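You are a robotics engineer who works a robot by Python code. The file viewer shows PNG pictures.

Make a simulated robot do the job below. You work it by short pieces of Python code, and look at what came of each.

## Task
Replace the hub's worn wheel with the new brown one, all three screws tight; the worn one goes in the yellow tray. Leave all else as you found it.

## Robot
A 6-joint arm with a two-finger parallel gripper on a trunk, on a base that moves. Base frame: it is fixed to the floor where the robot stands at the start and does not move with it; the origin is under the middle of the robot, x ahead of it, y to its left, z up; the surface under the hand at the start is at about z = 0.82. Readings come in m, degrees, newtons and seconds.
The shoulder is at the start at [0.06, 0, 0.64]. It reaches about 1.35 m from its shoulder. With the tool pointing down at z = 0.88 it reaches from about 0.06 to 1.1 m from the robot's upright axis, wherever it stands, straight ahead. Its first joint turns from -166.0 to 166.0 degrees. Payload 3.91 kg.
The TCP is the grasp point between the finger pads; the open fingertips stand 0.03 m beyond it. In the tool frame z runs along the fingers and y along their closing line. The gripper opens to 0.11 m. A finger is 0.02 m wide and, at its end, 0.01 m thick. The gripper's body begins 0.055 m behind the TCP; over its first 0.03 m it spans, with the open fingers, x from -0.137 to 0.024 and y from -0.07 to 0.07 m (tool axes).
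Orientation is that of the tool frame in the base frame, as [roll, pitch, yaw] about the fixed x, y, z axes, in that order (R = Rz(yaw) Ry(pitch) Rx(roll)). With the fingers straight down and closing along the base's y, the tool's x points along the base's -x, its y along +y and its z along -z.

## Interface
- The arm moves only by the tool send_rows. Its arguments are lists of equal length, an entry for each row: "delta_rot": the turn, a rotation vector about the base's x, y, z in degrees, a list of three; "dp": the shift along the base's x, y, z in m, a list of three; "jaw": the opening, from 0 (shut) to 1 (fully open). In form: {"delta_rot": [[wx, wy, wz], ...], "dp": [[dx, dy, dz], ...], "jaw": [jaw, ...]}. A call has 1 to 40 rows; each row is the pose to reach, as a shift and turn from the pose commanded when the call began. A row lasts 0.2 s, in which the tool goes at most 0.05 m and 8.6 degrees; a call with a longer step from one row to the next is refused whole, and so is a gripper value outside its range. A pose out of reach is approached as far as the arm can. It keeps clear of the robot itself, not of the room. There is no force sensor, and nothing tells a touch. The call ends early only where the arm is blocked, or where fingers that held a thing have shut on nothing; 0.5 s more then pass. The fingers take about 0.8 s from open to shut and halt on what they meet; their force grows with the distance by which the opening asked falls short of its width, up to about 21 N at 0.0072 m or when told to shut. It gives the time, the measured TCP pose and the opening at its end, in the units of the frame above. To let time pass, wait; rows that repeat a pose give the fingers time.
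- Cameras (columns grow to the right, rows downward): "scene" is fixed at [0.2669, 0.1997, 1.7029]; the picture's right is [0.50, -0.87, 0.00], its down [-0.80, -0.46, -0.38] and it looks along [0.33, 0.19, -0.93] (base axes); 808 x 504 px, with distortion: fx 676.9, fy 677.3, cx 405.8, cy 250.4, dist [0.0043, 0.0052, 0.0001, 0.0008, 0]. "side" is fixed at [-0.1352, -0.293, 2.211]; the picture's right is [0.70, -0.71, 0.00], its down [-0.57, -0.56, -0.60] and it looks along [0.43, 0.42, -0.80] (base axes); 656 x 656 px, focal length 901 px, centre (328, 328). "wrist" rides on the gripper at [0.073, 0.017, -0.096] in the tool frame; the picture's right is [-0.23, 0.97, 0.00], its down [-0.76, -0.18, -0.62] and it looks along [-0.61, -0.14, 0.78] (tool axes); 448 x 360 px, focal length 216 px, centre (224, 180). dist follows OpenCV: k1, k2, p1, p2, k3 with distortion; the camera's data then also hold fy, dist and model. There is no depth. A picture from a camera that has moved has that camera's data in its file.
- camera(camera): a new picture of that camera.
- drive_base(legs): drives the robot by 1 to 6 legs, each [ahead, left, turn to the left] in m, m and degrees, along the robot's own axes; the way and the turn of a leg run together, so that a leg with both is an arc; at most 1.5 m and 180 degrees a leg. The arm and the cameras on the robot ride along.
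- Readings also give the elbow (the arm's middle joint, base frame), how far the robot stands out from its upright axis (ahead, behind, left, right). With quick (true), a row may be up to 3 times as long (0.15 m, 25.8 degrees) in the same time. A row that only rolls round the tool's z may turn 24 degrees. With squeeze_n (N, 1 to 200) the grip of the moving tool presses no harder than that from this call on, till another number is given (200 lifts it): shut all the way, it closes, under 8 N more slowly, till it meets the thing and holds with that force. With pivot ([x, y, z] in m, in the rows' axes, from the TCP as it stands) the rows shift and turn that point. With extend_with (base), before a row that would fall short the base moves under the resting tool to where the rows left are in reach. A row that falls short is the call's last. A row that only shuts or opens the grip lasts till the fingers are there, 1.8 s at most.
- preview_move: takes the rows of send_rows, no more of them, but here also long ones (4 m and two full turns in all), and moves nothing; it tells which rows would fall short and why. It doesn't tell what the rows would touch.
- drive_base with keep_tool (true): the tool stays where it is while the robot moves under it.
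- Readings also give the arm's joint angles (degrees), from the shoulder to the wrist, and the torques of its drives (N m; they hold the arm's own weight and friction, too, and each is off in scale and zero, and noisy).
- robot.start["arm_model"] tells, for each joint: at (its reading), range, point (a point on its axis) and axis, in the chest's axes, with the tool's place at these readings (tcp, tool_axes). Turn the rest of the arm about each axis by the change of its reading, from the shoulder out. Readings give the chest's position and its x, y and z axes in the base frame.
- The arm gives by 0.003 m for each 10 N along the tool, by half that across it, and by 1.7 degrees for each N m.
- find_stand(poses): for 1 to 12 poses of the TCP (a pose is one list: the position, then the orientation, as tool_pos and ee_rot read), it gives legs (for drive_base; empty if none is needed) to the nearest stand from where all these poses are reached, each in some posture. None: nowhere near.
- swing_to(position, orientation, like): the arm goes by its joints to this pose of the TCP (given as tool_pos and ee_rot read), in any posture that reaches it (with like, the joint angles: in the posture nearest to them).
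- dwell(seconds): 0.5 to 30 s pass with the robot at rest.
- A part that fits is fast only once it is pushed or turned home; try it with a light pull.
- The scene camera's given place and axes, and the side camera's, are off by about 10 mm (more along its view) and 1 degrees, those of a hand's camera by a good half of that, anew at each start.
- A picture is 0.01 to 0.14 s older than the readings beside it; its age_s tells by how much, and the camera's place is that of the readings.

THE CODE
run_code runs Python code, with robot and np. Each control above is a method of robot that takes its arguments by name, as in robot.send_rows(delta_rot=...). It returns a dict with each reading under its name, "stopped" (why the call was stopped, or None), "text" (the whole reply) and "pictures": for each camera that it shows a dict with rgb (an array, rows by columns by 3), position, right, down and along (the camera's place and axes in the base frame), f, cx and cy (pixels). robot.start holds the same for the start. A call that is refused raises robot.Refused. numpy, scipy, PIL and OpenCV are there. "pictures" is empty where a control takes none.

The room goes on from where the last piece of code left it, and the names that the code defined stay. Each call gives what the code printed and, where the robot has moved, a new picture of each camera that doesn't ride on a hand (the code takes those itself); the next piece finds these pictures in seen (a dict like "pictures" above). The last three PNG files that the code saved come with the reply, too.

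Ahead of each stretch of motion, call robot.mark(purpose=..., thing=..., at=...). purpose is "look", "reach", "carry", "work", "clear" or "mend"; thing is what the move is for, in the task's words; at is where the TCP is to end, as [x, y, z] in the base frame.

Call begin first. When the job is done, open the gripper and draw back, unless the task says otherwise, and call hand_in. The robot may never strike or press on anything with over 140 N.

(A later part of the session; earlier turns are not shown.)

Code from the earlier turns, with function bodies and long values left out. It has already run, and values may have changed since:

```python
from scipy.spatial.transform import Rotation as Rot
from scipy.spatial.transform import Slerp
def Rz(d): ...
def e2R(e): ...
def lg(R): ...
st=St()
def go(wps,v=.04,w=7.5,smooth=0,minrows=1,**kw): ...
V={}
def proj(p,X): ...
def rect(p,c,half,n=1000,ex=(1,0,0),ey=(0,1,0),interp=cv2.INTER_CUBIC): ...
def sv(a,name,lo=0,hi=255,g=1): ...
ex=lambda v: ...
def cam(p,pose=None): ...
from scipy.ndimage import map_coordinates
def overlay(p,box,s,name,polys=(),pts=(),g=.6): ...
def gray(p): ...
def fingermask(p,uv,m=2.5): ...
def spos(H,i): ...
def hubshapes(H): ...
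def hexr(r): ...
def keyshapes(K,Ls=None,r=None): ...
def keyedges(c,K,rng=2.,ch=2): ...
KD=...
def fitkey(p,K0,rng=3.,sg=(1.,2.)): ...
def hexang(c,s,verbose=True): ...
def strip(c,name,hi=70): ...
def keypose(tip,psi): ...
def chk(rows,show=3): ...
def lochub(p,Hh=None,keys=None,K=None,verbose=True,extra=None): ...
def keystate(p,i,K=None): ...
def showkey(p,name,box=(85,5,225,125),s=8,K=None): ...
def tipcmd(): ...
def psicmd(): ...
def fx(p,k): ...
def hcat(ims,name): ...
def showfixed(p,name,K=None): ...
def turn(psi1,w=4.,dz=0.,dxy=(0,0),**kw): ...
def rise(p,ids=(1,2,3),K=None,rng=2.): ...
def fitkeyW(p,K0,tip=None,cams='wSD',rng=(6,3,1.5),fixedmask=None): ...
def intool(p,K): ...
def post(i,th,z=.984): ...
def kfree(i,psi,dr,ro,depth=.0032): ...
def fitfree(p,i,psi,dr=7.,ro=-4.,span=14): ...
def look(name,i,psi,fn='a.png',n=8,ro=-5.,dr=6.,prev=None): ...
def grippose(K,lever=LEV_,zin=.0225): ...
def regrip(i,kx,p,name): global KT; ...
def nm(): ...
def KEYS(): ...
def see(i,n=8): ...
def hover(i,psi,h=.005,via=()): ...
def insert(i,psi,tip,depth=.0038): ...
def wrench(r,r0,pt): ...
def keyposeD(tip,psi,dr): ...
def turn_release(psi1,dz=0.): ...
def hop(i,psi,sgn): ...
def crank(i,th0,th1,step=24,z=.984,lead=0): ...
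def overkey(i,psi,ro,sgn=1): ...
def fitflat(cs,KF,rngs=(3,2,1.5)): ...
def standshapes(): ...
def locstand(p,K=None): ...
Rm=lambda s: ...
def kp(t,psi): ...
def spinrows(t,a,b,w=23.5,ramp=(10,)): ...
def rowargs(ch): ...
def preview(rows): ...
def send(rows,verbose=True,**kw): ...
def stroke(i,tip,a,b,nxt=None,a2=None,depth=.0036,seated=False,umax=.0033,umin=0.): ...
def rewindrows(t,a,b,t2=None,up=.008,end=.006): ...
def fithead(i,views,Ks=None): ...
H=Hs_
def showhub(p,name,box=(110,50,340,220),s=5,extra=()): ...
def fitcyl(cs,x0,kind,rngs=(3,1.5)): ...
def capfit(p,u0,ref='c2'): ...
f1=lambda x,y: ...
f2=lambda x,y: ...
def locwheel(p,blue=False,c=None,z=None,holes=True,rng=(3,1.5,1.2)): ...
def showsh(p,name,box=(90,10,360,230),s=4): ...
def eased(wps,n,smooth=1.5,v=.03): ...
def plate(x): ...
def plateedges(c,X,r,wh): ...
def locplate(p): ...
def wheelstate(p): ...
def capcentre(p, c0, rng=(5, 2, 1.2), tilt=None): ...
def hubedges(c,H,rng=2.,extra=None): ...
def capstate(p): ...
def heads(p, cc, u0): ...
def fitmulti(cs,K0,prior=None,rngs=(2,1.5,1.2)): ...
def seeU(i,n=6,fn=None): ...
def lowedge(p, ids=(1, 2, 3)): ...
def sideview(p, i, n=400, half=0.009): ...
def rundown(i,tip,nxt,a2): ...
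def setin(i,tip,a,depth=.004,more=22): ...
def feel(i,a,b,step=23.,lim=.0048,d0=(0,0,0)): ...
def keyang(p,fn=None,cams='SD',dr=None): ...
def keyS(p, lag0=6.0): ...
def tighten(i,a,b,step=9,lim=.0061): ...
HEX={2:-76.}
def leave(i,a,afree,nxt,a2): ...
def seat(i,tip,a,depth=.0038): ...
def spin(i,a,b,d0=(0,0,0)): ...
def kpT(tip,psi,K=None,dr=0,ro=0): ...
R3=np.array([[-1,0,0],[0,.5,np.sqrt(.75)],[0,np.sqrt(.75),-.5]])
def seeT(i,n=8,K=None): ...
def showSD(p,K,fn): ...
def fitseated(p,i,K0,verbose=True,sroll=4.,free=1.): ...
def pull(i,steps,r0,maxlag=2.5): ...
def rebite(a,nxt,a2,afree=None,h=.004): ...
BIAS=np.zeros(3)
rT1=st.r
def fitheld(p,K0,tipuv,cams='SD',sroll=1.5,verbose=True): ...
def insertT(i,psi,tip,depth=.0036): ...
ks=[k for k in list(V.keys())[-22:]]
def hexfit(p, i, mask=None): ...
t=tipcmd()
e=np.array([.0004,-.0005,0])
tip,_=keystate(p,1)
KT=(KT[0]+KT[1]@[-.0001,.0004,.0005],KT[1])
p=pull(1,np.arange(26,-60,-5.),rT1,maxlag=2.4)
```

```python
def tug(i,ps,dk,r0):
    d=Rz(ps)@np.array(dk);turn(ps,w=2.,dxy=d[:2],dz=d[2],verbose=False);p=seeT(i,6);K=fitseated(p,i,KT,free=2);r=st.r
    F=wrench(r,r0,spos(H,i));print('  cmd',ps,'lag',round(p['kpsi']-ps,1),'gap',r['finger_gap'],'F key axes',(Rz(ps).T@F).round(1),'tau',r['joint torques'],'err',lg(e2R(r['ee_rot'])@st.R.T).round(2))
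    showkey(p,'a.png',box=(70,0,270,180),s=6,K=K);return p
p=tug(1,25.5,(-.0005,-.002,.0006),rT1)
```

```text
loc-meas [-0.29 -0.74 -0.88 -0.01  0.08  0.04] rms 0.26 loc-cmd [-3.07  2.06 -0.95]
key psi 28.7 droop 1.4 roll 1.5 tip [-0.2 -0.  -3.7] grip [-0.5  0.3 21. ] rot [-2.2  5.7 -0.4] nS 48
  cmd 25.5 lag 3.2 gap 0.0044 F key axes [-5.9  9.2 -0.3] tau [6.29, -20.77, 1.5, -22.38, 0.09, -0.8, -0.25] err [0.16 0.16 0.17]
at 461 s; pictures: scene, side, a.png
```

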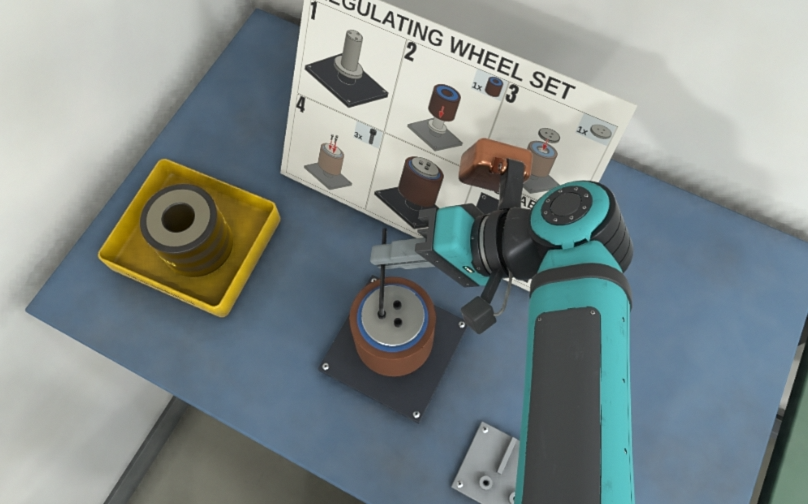

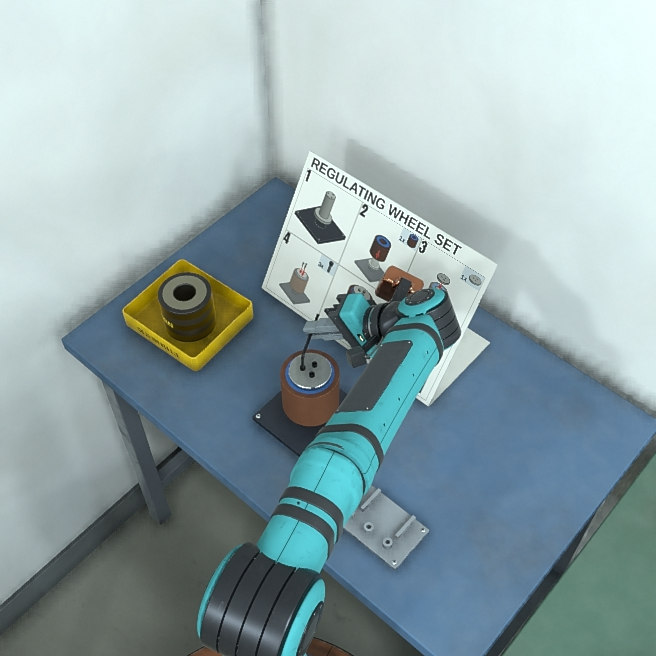

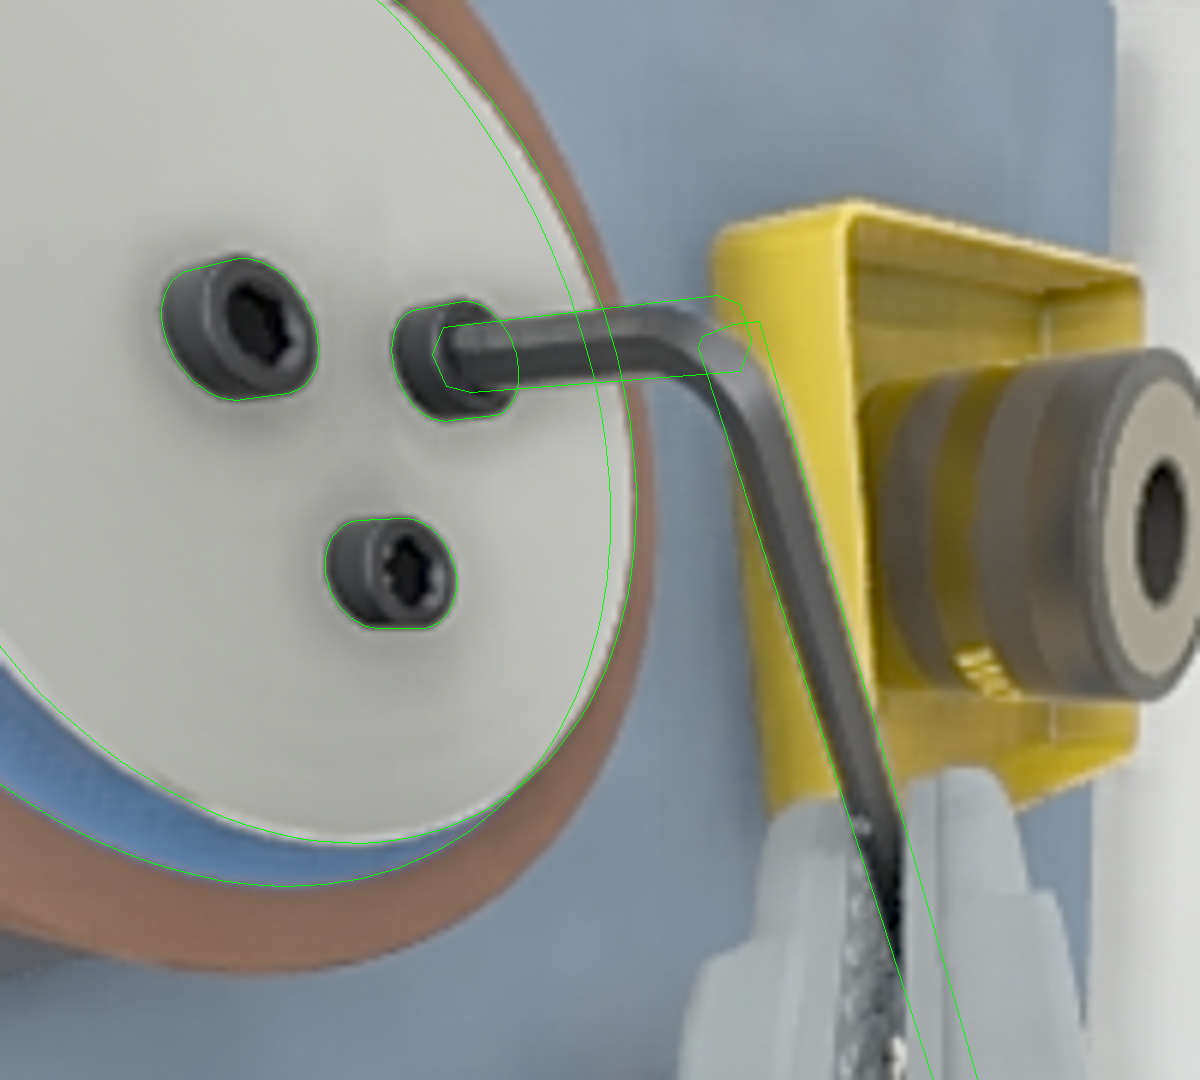

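```python
def nextscrew(p,i,nxt,a2,free,keep=.75,h=.005,off=(-.0015,-.002,0)):
    # unload by turning back about the screw, lift out, and go over the next one
    global KT
    s=spos(H,i);d=(p['loc'][0]-p['cp']-np.array(free))*keep;d[2]=0;c0=s-np.array(free);P0,R0=st.p.copy(),st.R.copy()
    ry=lg(p['K'][1]@R3.T)[1]-1.;g0=np.array([.0576,0,KD[0]]);G=KT[0]+KT[1]@g0;Rn=ex([-1.3,ry,.1])@R3;KT=(G-Rn@g0,Rn)
    un=lambda u,z:(c0+Rz(8*u)@(P0+d*min(1,2*u)-c0)+[0,0,z],Rz(8*u)@R0,0)
    rows=[un(.3,0),un(.7,0),un(1,.0005),un(1,.004),un(1,.010)]
    if nxt is None: return rows
    sv_=(st.p,st.R,st.j);st.p,st.R,_=rows[-1];t2=spos(H,nxt)-np.array(off)+[0,0,h];w=np.linalg.norm(lg(keypose(t2,a2)[1]@st.R.T))
    t1=tipcmd()+[0,0,.003];sl=Slerp([0,1],Rot.from_matrix([st.R,keypose(t2,a2)[1]]));n=max(4,int(np.ceil(w/5.4)))
    for u in np.linspace(0,1,n+1)[1:]:
        u=u-np.sin(2*np.pi*u)/(2*np.pi)*.5;R_=sl(min(u,1)).as_matrix();rows.append((t1+(t2+[0,0,.004]-t1)*u-R_@KT[0],R_,0))
    rows.append((*keypose(t2,a2),0));st.p,st.R,st.j=sv_;assert chk(rows) and preview(rows)
    robot.mark(purpose='carry',thing='hex key',at=rows[-1][0].tolist());send(rows)
nextscrew(p,1,2,-7,(-.0017,-.0022,0))
p=seeT(0);tip,psi=keystate(p,2);rT1=st.r
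hcat([showkey(p,None,box=(120,30,210,110),s=10),overlay(p,(120,30,210,110),10,None)],'a.png')
```

```text
rows 14 min [-21. -14.   0. 107.  58.  57. -21.] max [-17.  -1.   0. 119.  62.  90.  -1.] ok True
every row is in reach
t 464.0 pos [0.5176, 0.2966, 1.024] err mm [-0.5 -3.8  0.5] deg [ 0.05  0.15 -0.14] gap 0.0046 q [-16.7, -14.6, 0.0, 119.3, 62.2, 57.7, -0.9] tau [-1.85, -12.02, 2.14, -21.92, 0.99, 0.23, -0.33]
loc-meas [-0.28 -0.01  0.27  0.03  0.1   0.01] rms 0.22 loc-cmd [-0.67 -3.29  0.75]
tip-screw mm [ 0.69 -1.21  5.97] psi -7.0 lean [ 0.2 -0.1]
at 464 s; pictures: scene, side, a.png
```

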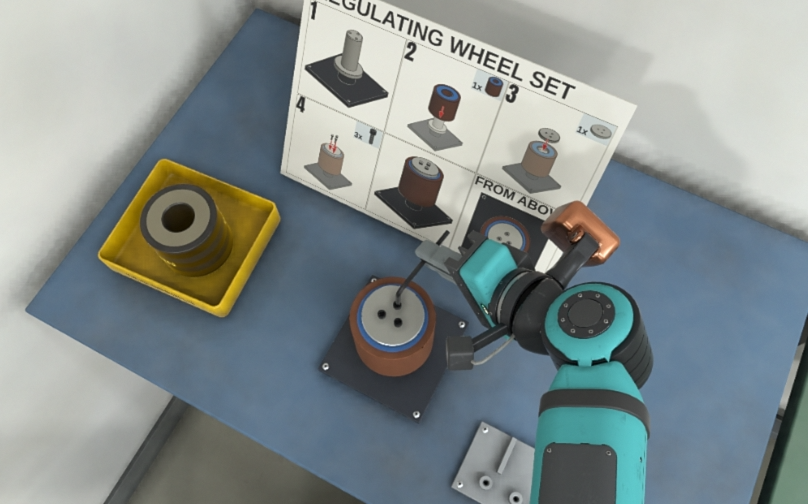

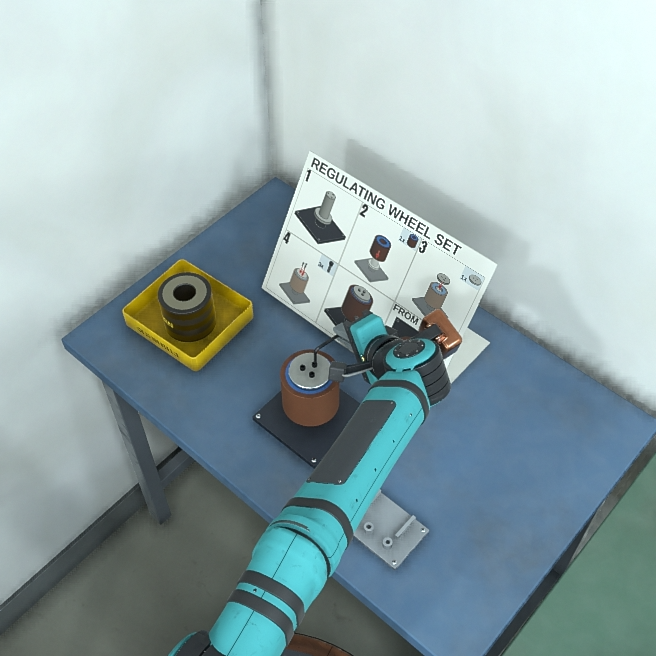

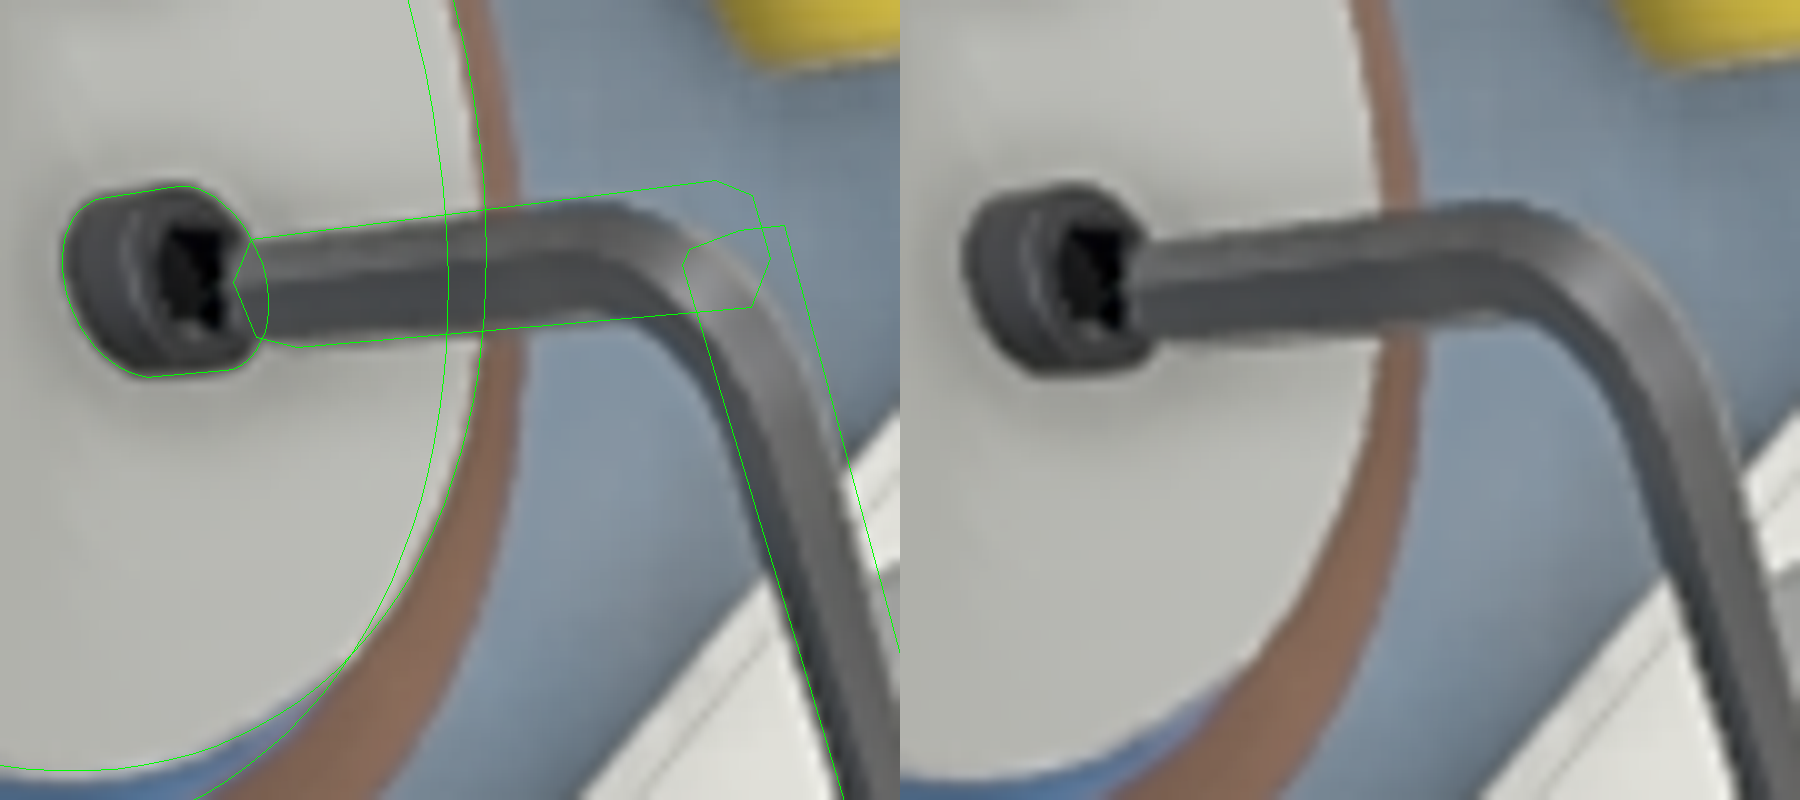

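```python
print([hexfit(p,i) for i in(1,2,3)])
K=fitheld(p,KT,np.array([141.9,58.0]),cams='S');KT=(K[0]+K[1]@[-.0001,.0004,.0005],K[1]);tip,psi=keystate(p,2)
sv(np.hstack([rect(cam(p),spos(H,i),.006,420) for i in(1,2,3)]),'b.png',0,90)
def insertT(i,psi,tip,depth=.0027):
    tg=spos(H,i)+BIAS;robot.mark(purpose='work',thing='screw',at=keypose(tg-[0,0,.003],psi)[0].tolist())
    for k in range(4):
        e=tg-tip
        if np.linalg.norm(e[:2])<.0006 and -e[2]<.003 and abs(psicmd()-psi)<.5: break
        go([(*keypose(tipcmd()+e+[0,0,.0012],psi),0)],v=.003,w=3,minrows=2,verbose=False);p=seeT(i);tip,_=keystate(p,i)
    else: return p,tip,False
    global FREE,rT1
    FREE=p['loc'][0]-p['cp'];rT1=st.r
    t=tipcmd()+e;go([(*keypose(t+[0,0,.0003],psi),0),(*keypose(t-[0,0,depth],psi),0)],v=.0015)
    p=seeT(i);tip,_=keystate(p,i);K=fitseated(p,i,KT);showkey(p,'a.png',box=(120,30,230,150),s=9);print(wrench(st.r,rT1,tip))
    return p,tip,True
p,tip,ok=insertT(2,-7,tip)
```

```text
[(np.float32(34.2), np.float32(0.17)), (np.float32(49.9), np.float32(0.16)), (np.float32(22.3), np.float32(0.31))]
tip [ 0.0584 -0.0282  0.0331] grip [-0.3  0.1 20.7] rot [-0.8  4.4  0.1] shorter by 0.3 [62]
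tip-screw mm [ 0.53 -1.42  6.05] psi -7.3 lean [0.2 0.5]
loc-meas [ 0.14 -0.7  -1.28  0.01  0.03  0.01] rms 0.27 loc-cmd [-0.27 -2.1   0.94]
tip-screw mm [0.43 0.99 1.23] psi -6.7 lean [-0.  -0.2]
loc-meas [-0.43  0.59 -1.71  0.03  0.05 -0.  ] rms 0.26 loc-cmd [-1.52 -1.5   1.01]
tip-screw mm [-1.25  0.68  1.31] psi -6.8 lean [ 0.  -0.2]
loc-meas [ 0.5  -0.02 -0.53  0.03  0.02  0.  ] rms 0.24 loc-cmd [-1.86 -2.26  1.16]
tip-screw mm [-0.36 -0.83  1.34] psi -6.7 lean [ 0.  -0.2]
loc-meas [-1.07 -0.84 -1.07  0.01  0.04 -0.  ] rms 0.26 loc-cmd [-2.25 -2.06  0.84]
tip-screw mm [-0.39  0.19  0.88] psi -6.7 lean [-0.  -0.2]
at 467 s; pictures: scene, side, b.png
```

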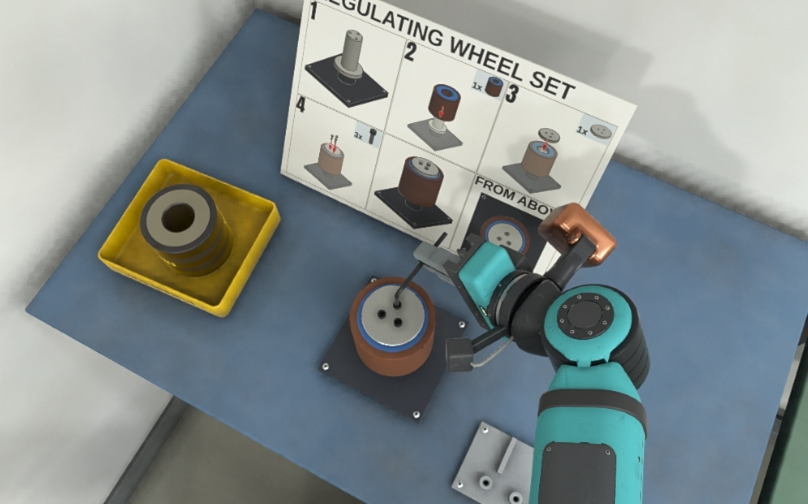

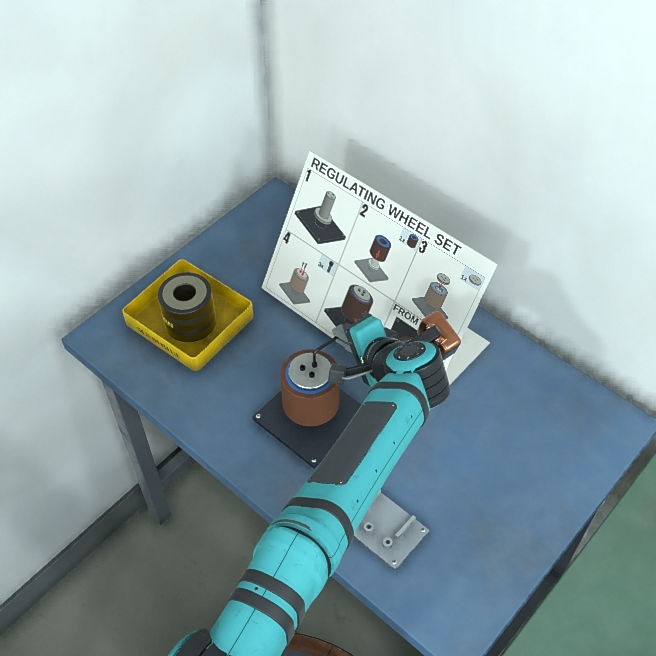

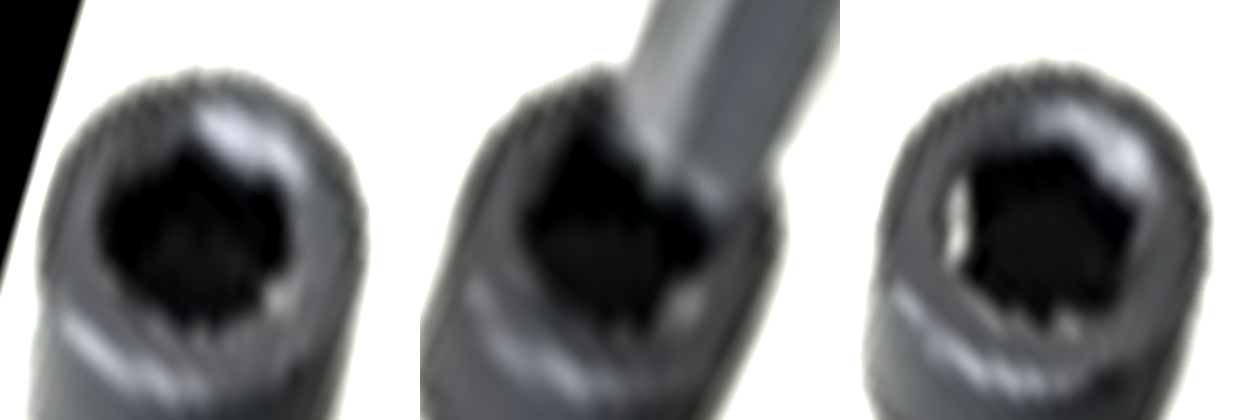

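```python
p,tip,ok=insertT(2,-7,tip)
```

```text
Traceback (most recent call last):
  File "code140", line 1, in <module>
    p,tip,ok=insertT(2,-7,tip)
             ~~~~~~~^^^^^^^^^^
  File "code139", line 12, in insertT
    FREE=p['loc'][0]-p['cp'];rT1=st.r
         ^
UnboundLocalError: cannot access local variable 'p' where it is not associated with a value
at 467 s; pictures: none, as the robot has not moved
```

```python
def insertT(i,psi,p,depth=.0027):
    global FREE,rT1
    tip,_=keystate(p,i);tg=spos(H,i)+BIAS;robot.mark(purpose='work',thing='screw',at=keypose(tg-[0,0,.003],psi)[0].tolist())
    for k in range(5):
        e=tg-tip
        if np.linalg.norm(e[:2])<.0007 and -e[2]<.003 and abs(psicmd()-psi)<.5: break
        if k==4: return p,tip,False
        go([(*keypose(tipcmd()+e*[.7,.7,1]+[0,0,.0012],psi),0)],v=.003,w=3,minrows=2,verbose=False);p=seeT(i);tip,_=keystate(p,i)
    FREE=p['loc'][0]-p['cp'];rT1=st.r
    t=tipcmd()+e*[.7,.7,1];go([(*keypose(t+[0,0,.0003],psi),0),(*keypose(t-[0,0,depth],psi),0)],v=.0015)
    p=seeT(i);tip,_=keystate(p,i);K=fitseated(p,i,KT);showkey(p,'a.png',box=(120,30,230,150),s=9);print(wrench(st.r,rT1,tip))
    return p,tip,True
p,tip,ok=insertT(2,-7,p)
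```

```text
tip-screw mm [-0.39  0.19  0.88] psi -6.7 lean [-0.  -0.2]
t 468.1 pos [0.5174, 0.2997, 1.0182] err mm [-1.8 -1.   3.7] deg [0.5  0.32 0.15] gap 0.0044 q [-16.7, -14.3, 0.0, 120.0, 63.8, 57.8, -2.4] tau [-1.3, -9.92, 1.33, -18.58, -0.05, 0.48, -0.56]
loc-meas [-0.68 -0.62 -0.14  0.03  0.04  0.01] rms 0.24 loc-cmd [-2.03 -1.54  3.29]
tip-screw mm [-0.09  0.9   0.19] psi -6.8 lean [ 0.3 -0.5]
key psi -7.1 droop -0.0 roll -0.7 tip [-0.1 -0.  -0.2] grip [-0.1  0.5 20.2] rot [ 0.3  3.9 -0.1] nS 60
[1.8155 1.081  5.3402]
at 468 s; pictures: scene, side, a.png
```

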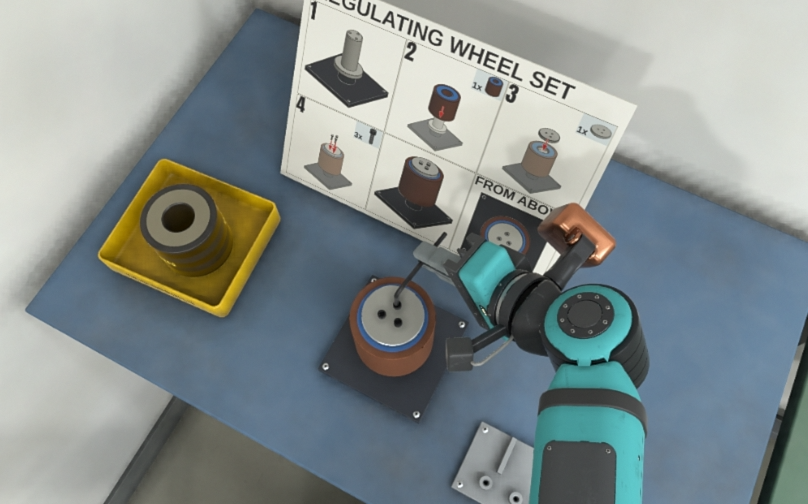

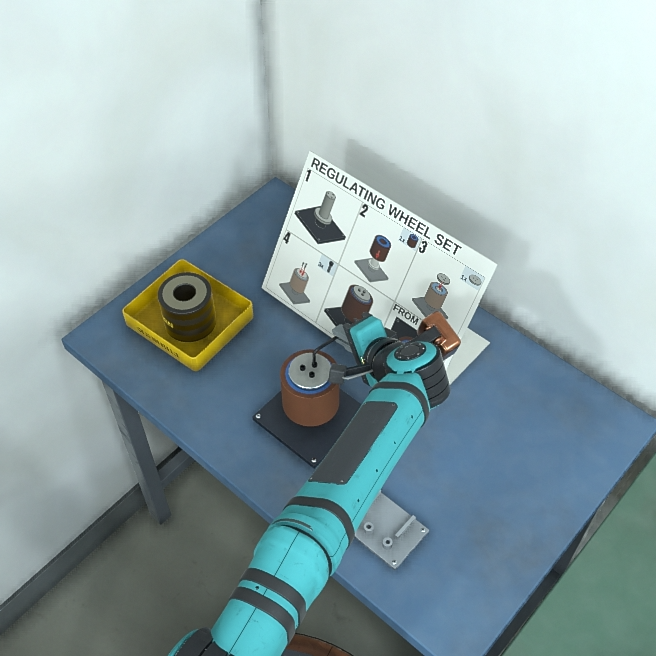

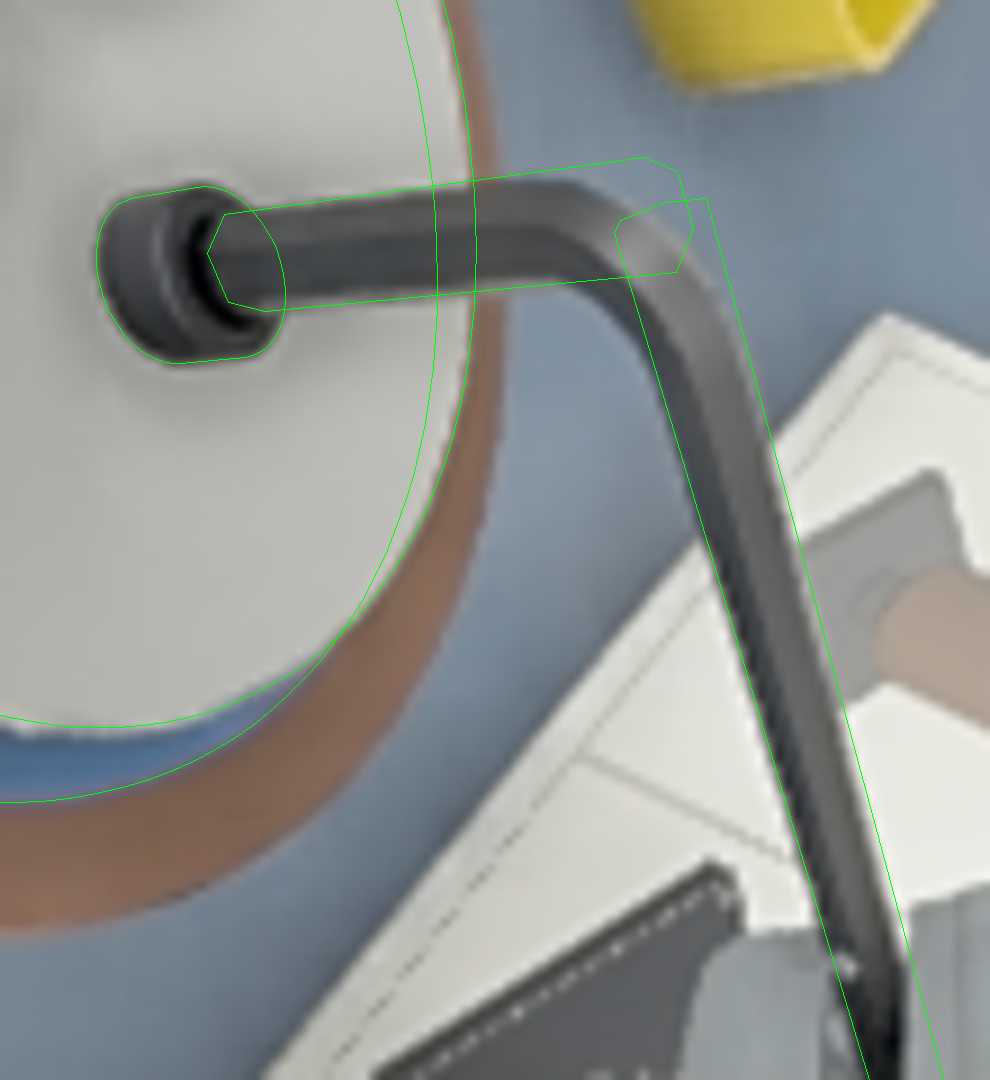

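```python
def nudge(i,psi,e,up=.0015,dn=0.):
    t=tipcmd();e=np.array([e[0],e[1],0]);robot.mark(purpose='work',thing='screw',at=st.p.tolist())
    send([(*keypose(t+e*.4+[0,0,up],psi),0),(*keypose(t+e+[0,0,up],psi),0),(*keypose(t+e+[0,0,up/2-dn/2],psi),0),(*keypose(t+e-[0,0,dn],psi),0)])
    p=seeT(i);tip,_=keystate(p,i);K=fitseated(p,i,KT);showkey(p,'a.png',box=(120,30,230,150),s=9);print(wrench(st.r,rT1,tip));return p,tip
p,tip=nudge(2,-7.5,(.0003,-.0011))
```

```text
t 469.1 pos [0.5177, 0.2968, 1.0159] err mm [-1.5 -2.3  1.4] deg [ 0.42  0.43 -0.05] gap 0.0044 q [-16.4, -14.4, 0.0, 120.1, 63.6, 57.6, -2.0] tau [-1.43, -10.48, 1.42, -19.79, 0.01, -0.43, -0.64]
loc-meas [-0.15  0.36 -0.24  0.03  0.04  0.03] rms 0.24 loc-cmd [-1.81 -1.98  2.09]
tip-screw mm [ 0.32 -0.61 -0.87] psi -7.4 lean [ 0.5 -0.5]
key psi -7.4 droop 1.3 roll 2.3 tip [ 0.1  0.1 -0.5] grip [-0.3  0.2 20.6] rot [-2.7  4.7  0.8] nS 60
[-1.7072  1.0304  4.9507]
at 469 s; pictures: scene, side, a.png
```

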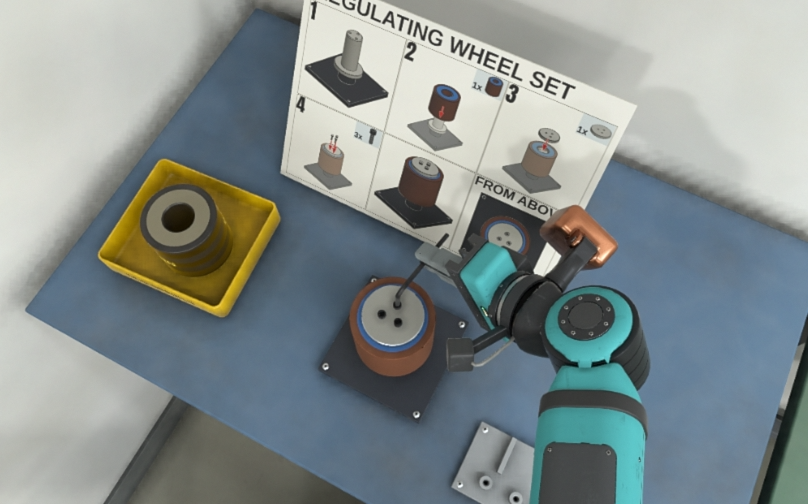

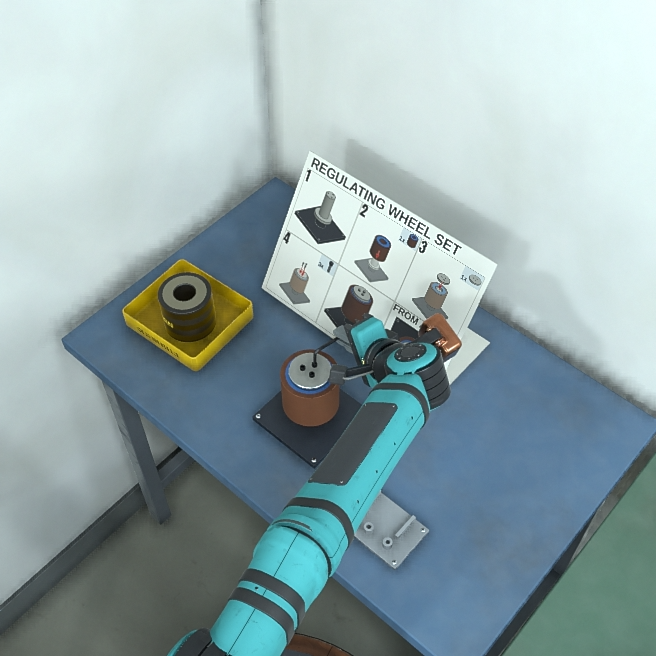

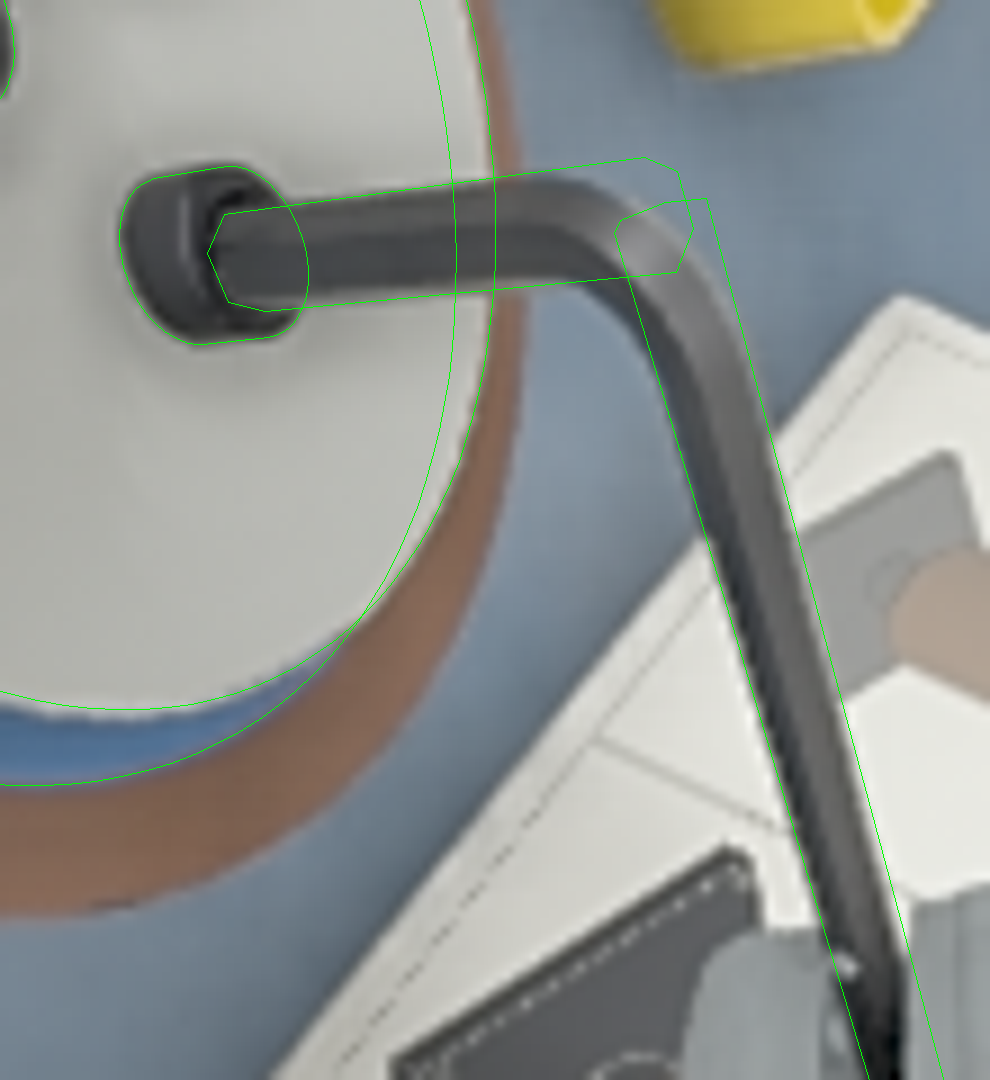

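```python
turn(-8.5,w=.5,dxy=(-.0004,.0006),dz=-.0003)
p=seeT(2);tip,_=keystate(p,2);K=fitseated(p,2,KT);showkey(p,'a.png',box=(120,30,230,150),s=9);print(wrench(st.r,rT1,tip))
```

```text
t 469.8 pos [0.5162, 0.2961, 1.0149] err mm [-2.2 -2.7  0.7] deg [ 0.13 -0.03  0.24] gap 0.0044 q [-16.7, -14.8, 0.0, 120.5, 63.5, 56.4, -1.8] tau [-0.47, -10.82, 1.2, -21.86, 0.72, -0.63, -0.39]
loc-meas [0.11 0.29 0.27 0.07 0.13 0.09] rms 0.27 loc-cmd [-1.94 -2.08  0.95]
tip-screw mm [-0.08 -0.57 -2.76] psi -8.1 lean [ 0.2 -0.2]
key psi -8.1 droop 0.6 roll 2.1 tip [ 0.   0.1 -2.7] grip [-0.4  0.2 20.6] rot [-2.7  4.6  0.5] nS 59
[-2.9628  0.4017  1.7189]
at 470 s; pictures: scene, side, a.png
```

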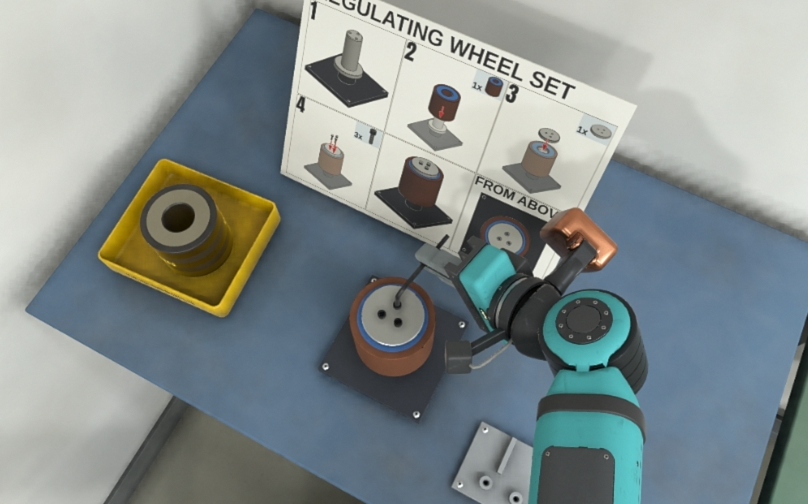

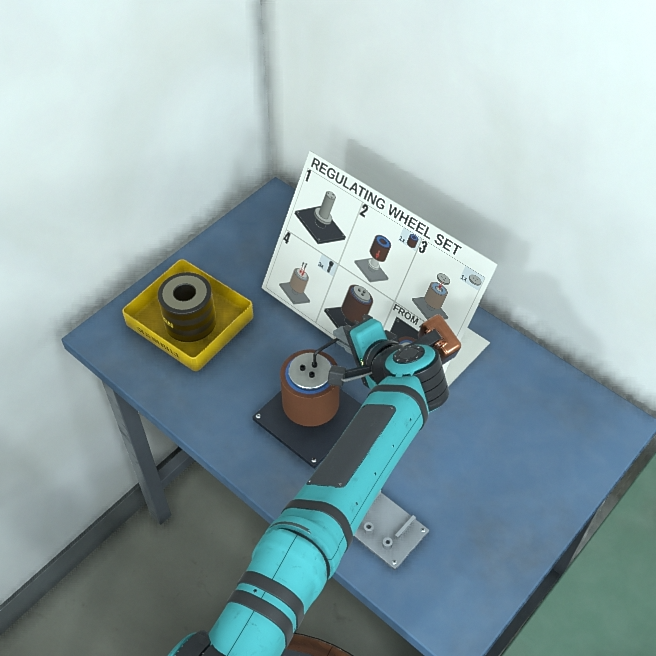

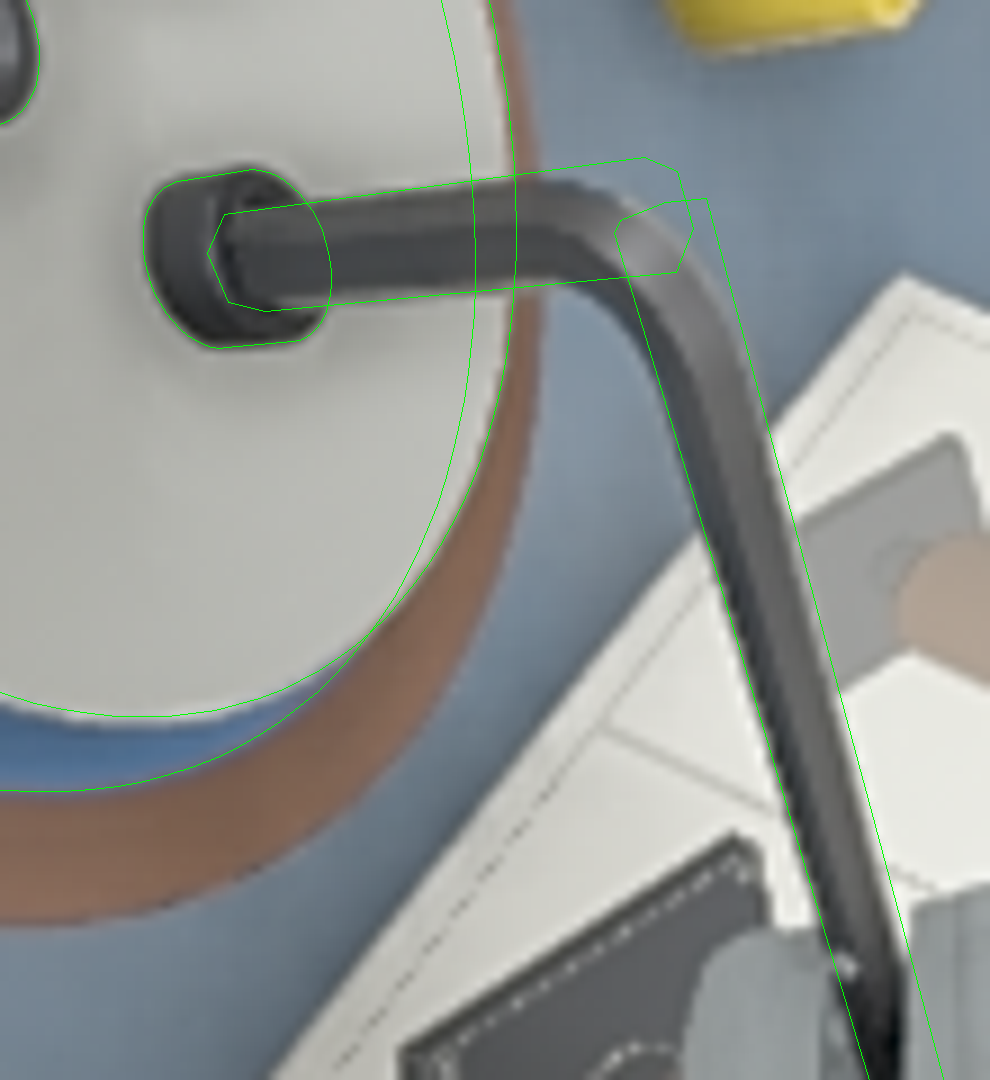

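```python
turn(-15,w=3.3,dz=-.0011,dxy=(-.0006,-.0008));p=seeT(2);keystate(p,2);fitseated(p,2,KT)
p=pull(2,np.arange(-19.5,-80,-4.),rT1,maxlag=2.4)
```

```text
t 470.6 pos [0.5128, 0.29, 1.0149] err mm [-1.7 -2.2  1.8] deg [ 0.28  0.12 -0.15] gap 0.0044 q [-17.6, -17.1, 0.0, 122.4, 62.8, 50.0, 2.9] tau [1.59, -10.04, 1.21, -20.72, -0.1, -0.56, -0.57]
loc-meas [-0.23  0.23 -0.37  0.02  0.03  0.15] rms 0.25 loc-cmd [-1.57 -1.22  1.59]
tip-screw mm [-0.11 -0.13 -3.2 ] psi -15.0 lean [ 0.1 -0.3]
key psi -14.5 droop 0.7 roll 2.1 tip [-0.   0.1 -2.9] grip [-0.5  0.3 20.5] rot [-2.7  5.   0.4] nS 62
loc-meas [-0.57 -0.14 -0.73  0.02  0.02  0.08] rms 0.25 loc-cmd [-0.95 -0.65  1.13]
key psi -18.4 droop 1.3 roll 2.1 tip [-0.1  0.1 -2.8] grip [-0.5  0.2 20.5] rot [-2.7  5.5  0.5] nS 61
  cmd -19.5 lag 1.1 gap 0.0044 F key axes [-4.5  0.4  6.9] tau [0.74, -6.49, 0.69, -19.12, -0.56, -0.88, -0.41] yaw err [0.32 0.41 0.14]
loc-meas [-0.61 -0.08 -0.18  0.    0.02  0.1 ] rms 0.24 loc-cmd [-0.93 -0.71  1.12]
key psi -22.0 droop 1.4 roll 2.3 tip [-0.1  0.2 -2.9] grip [-0.5  0.2 20.8] rot [-2.8  6.   0.4] nS 57
  cmd -23.5 lag 1.5 gap 0.0044 F key axes [-4.3  0.5  4.6] tau [1.44, -6.91, 1.35, -20.45, -0.13, -0.69, -0.35] yaw err [0.48 0.21 0.05]
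loc-meas [-1.25  0.16 -1.01  0.01  0.02  0.3 ] rms 0.27 loc-cmd [-0.7  -0.38  0.98]
key psi -25.8 droop 1.2 roll 2.0 tip [-0.1  0.1 -3.2] grip [-0.4  0.1 20.9] rot [-2.3  6.3  0.3] nS 54
  cmd -27.5 lag 1.7 gap 0.0044 F key axes [-1.7  2.2  8. ] tau [1.58, -5.62, 1.26, -17.39, -0.75, 0.27, -0.39] yaw err [ 0.47 -0.05 -0.15]
loc-meas [-0.39 -0.12 -0.69  0.01  0.02  0.11] rms 0.25 loc-cmd [-0.51 -0.08  1.04]
key psi -29.3 droop 1.0 roll 2.3 tip [-0.   0.2 -3.3] grip [-0.2  0.2 20.7] rot [-2.7  6.6  0.1] nS 59
  cmd -31.5 lag 2.2 gap 0.0044 F key axes [-3.9  0.2  6.5] tau [1.52, -5.05, 1.73, -19.47, -0.45, -0.25, -0.4] yaw err [ 0.29 -0.33 -0.05]
loc-meas [-0.57 -1.04 -0.72  0.01  0.01  0.03] rms 0.25 loc-cmd [-0.22  0.11  0.98]
key psi -32.9 droop 1.1 roll 2.0 tip [-0.   0.1 -3.3] grip [-0.3  0.2 20.9] rot [-2.4  7.1 -0.2] nS 59
  cmd -35.5 lag 2.6 gap 0.0044 F key axes [-4.8  0.8  5.1] tau [2.24, -6.22, 0.69, -20.16, -0.46, -0.29, -0.24] yaw err [ 0.46 -0.12 -0.15]
at 475 s; pictures: scene, side, a.png, b.png
```

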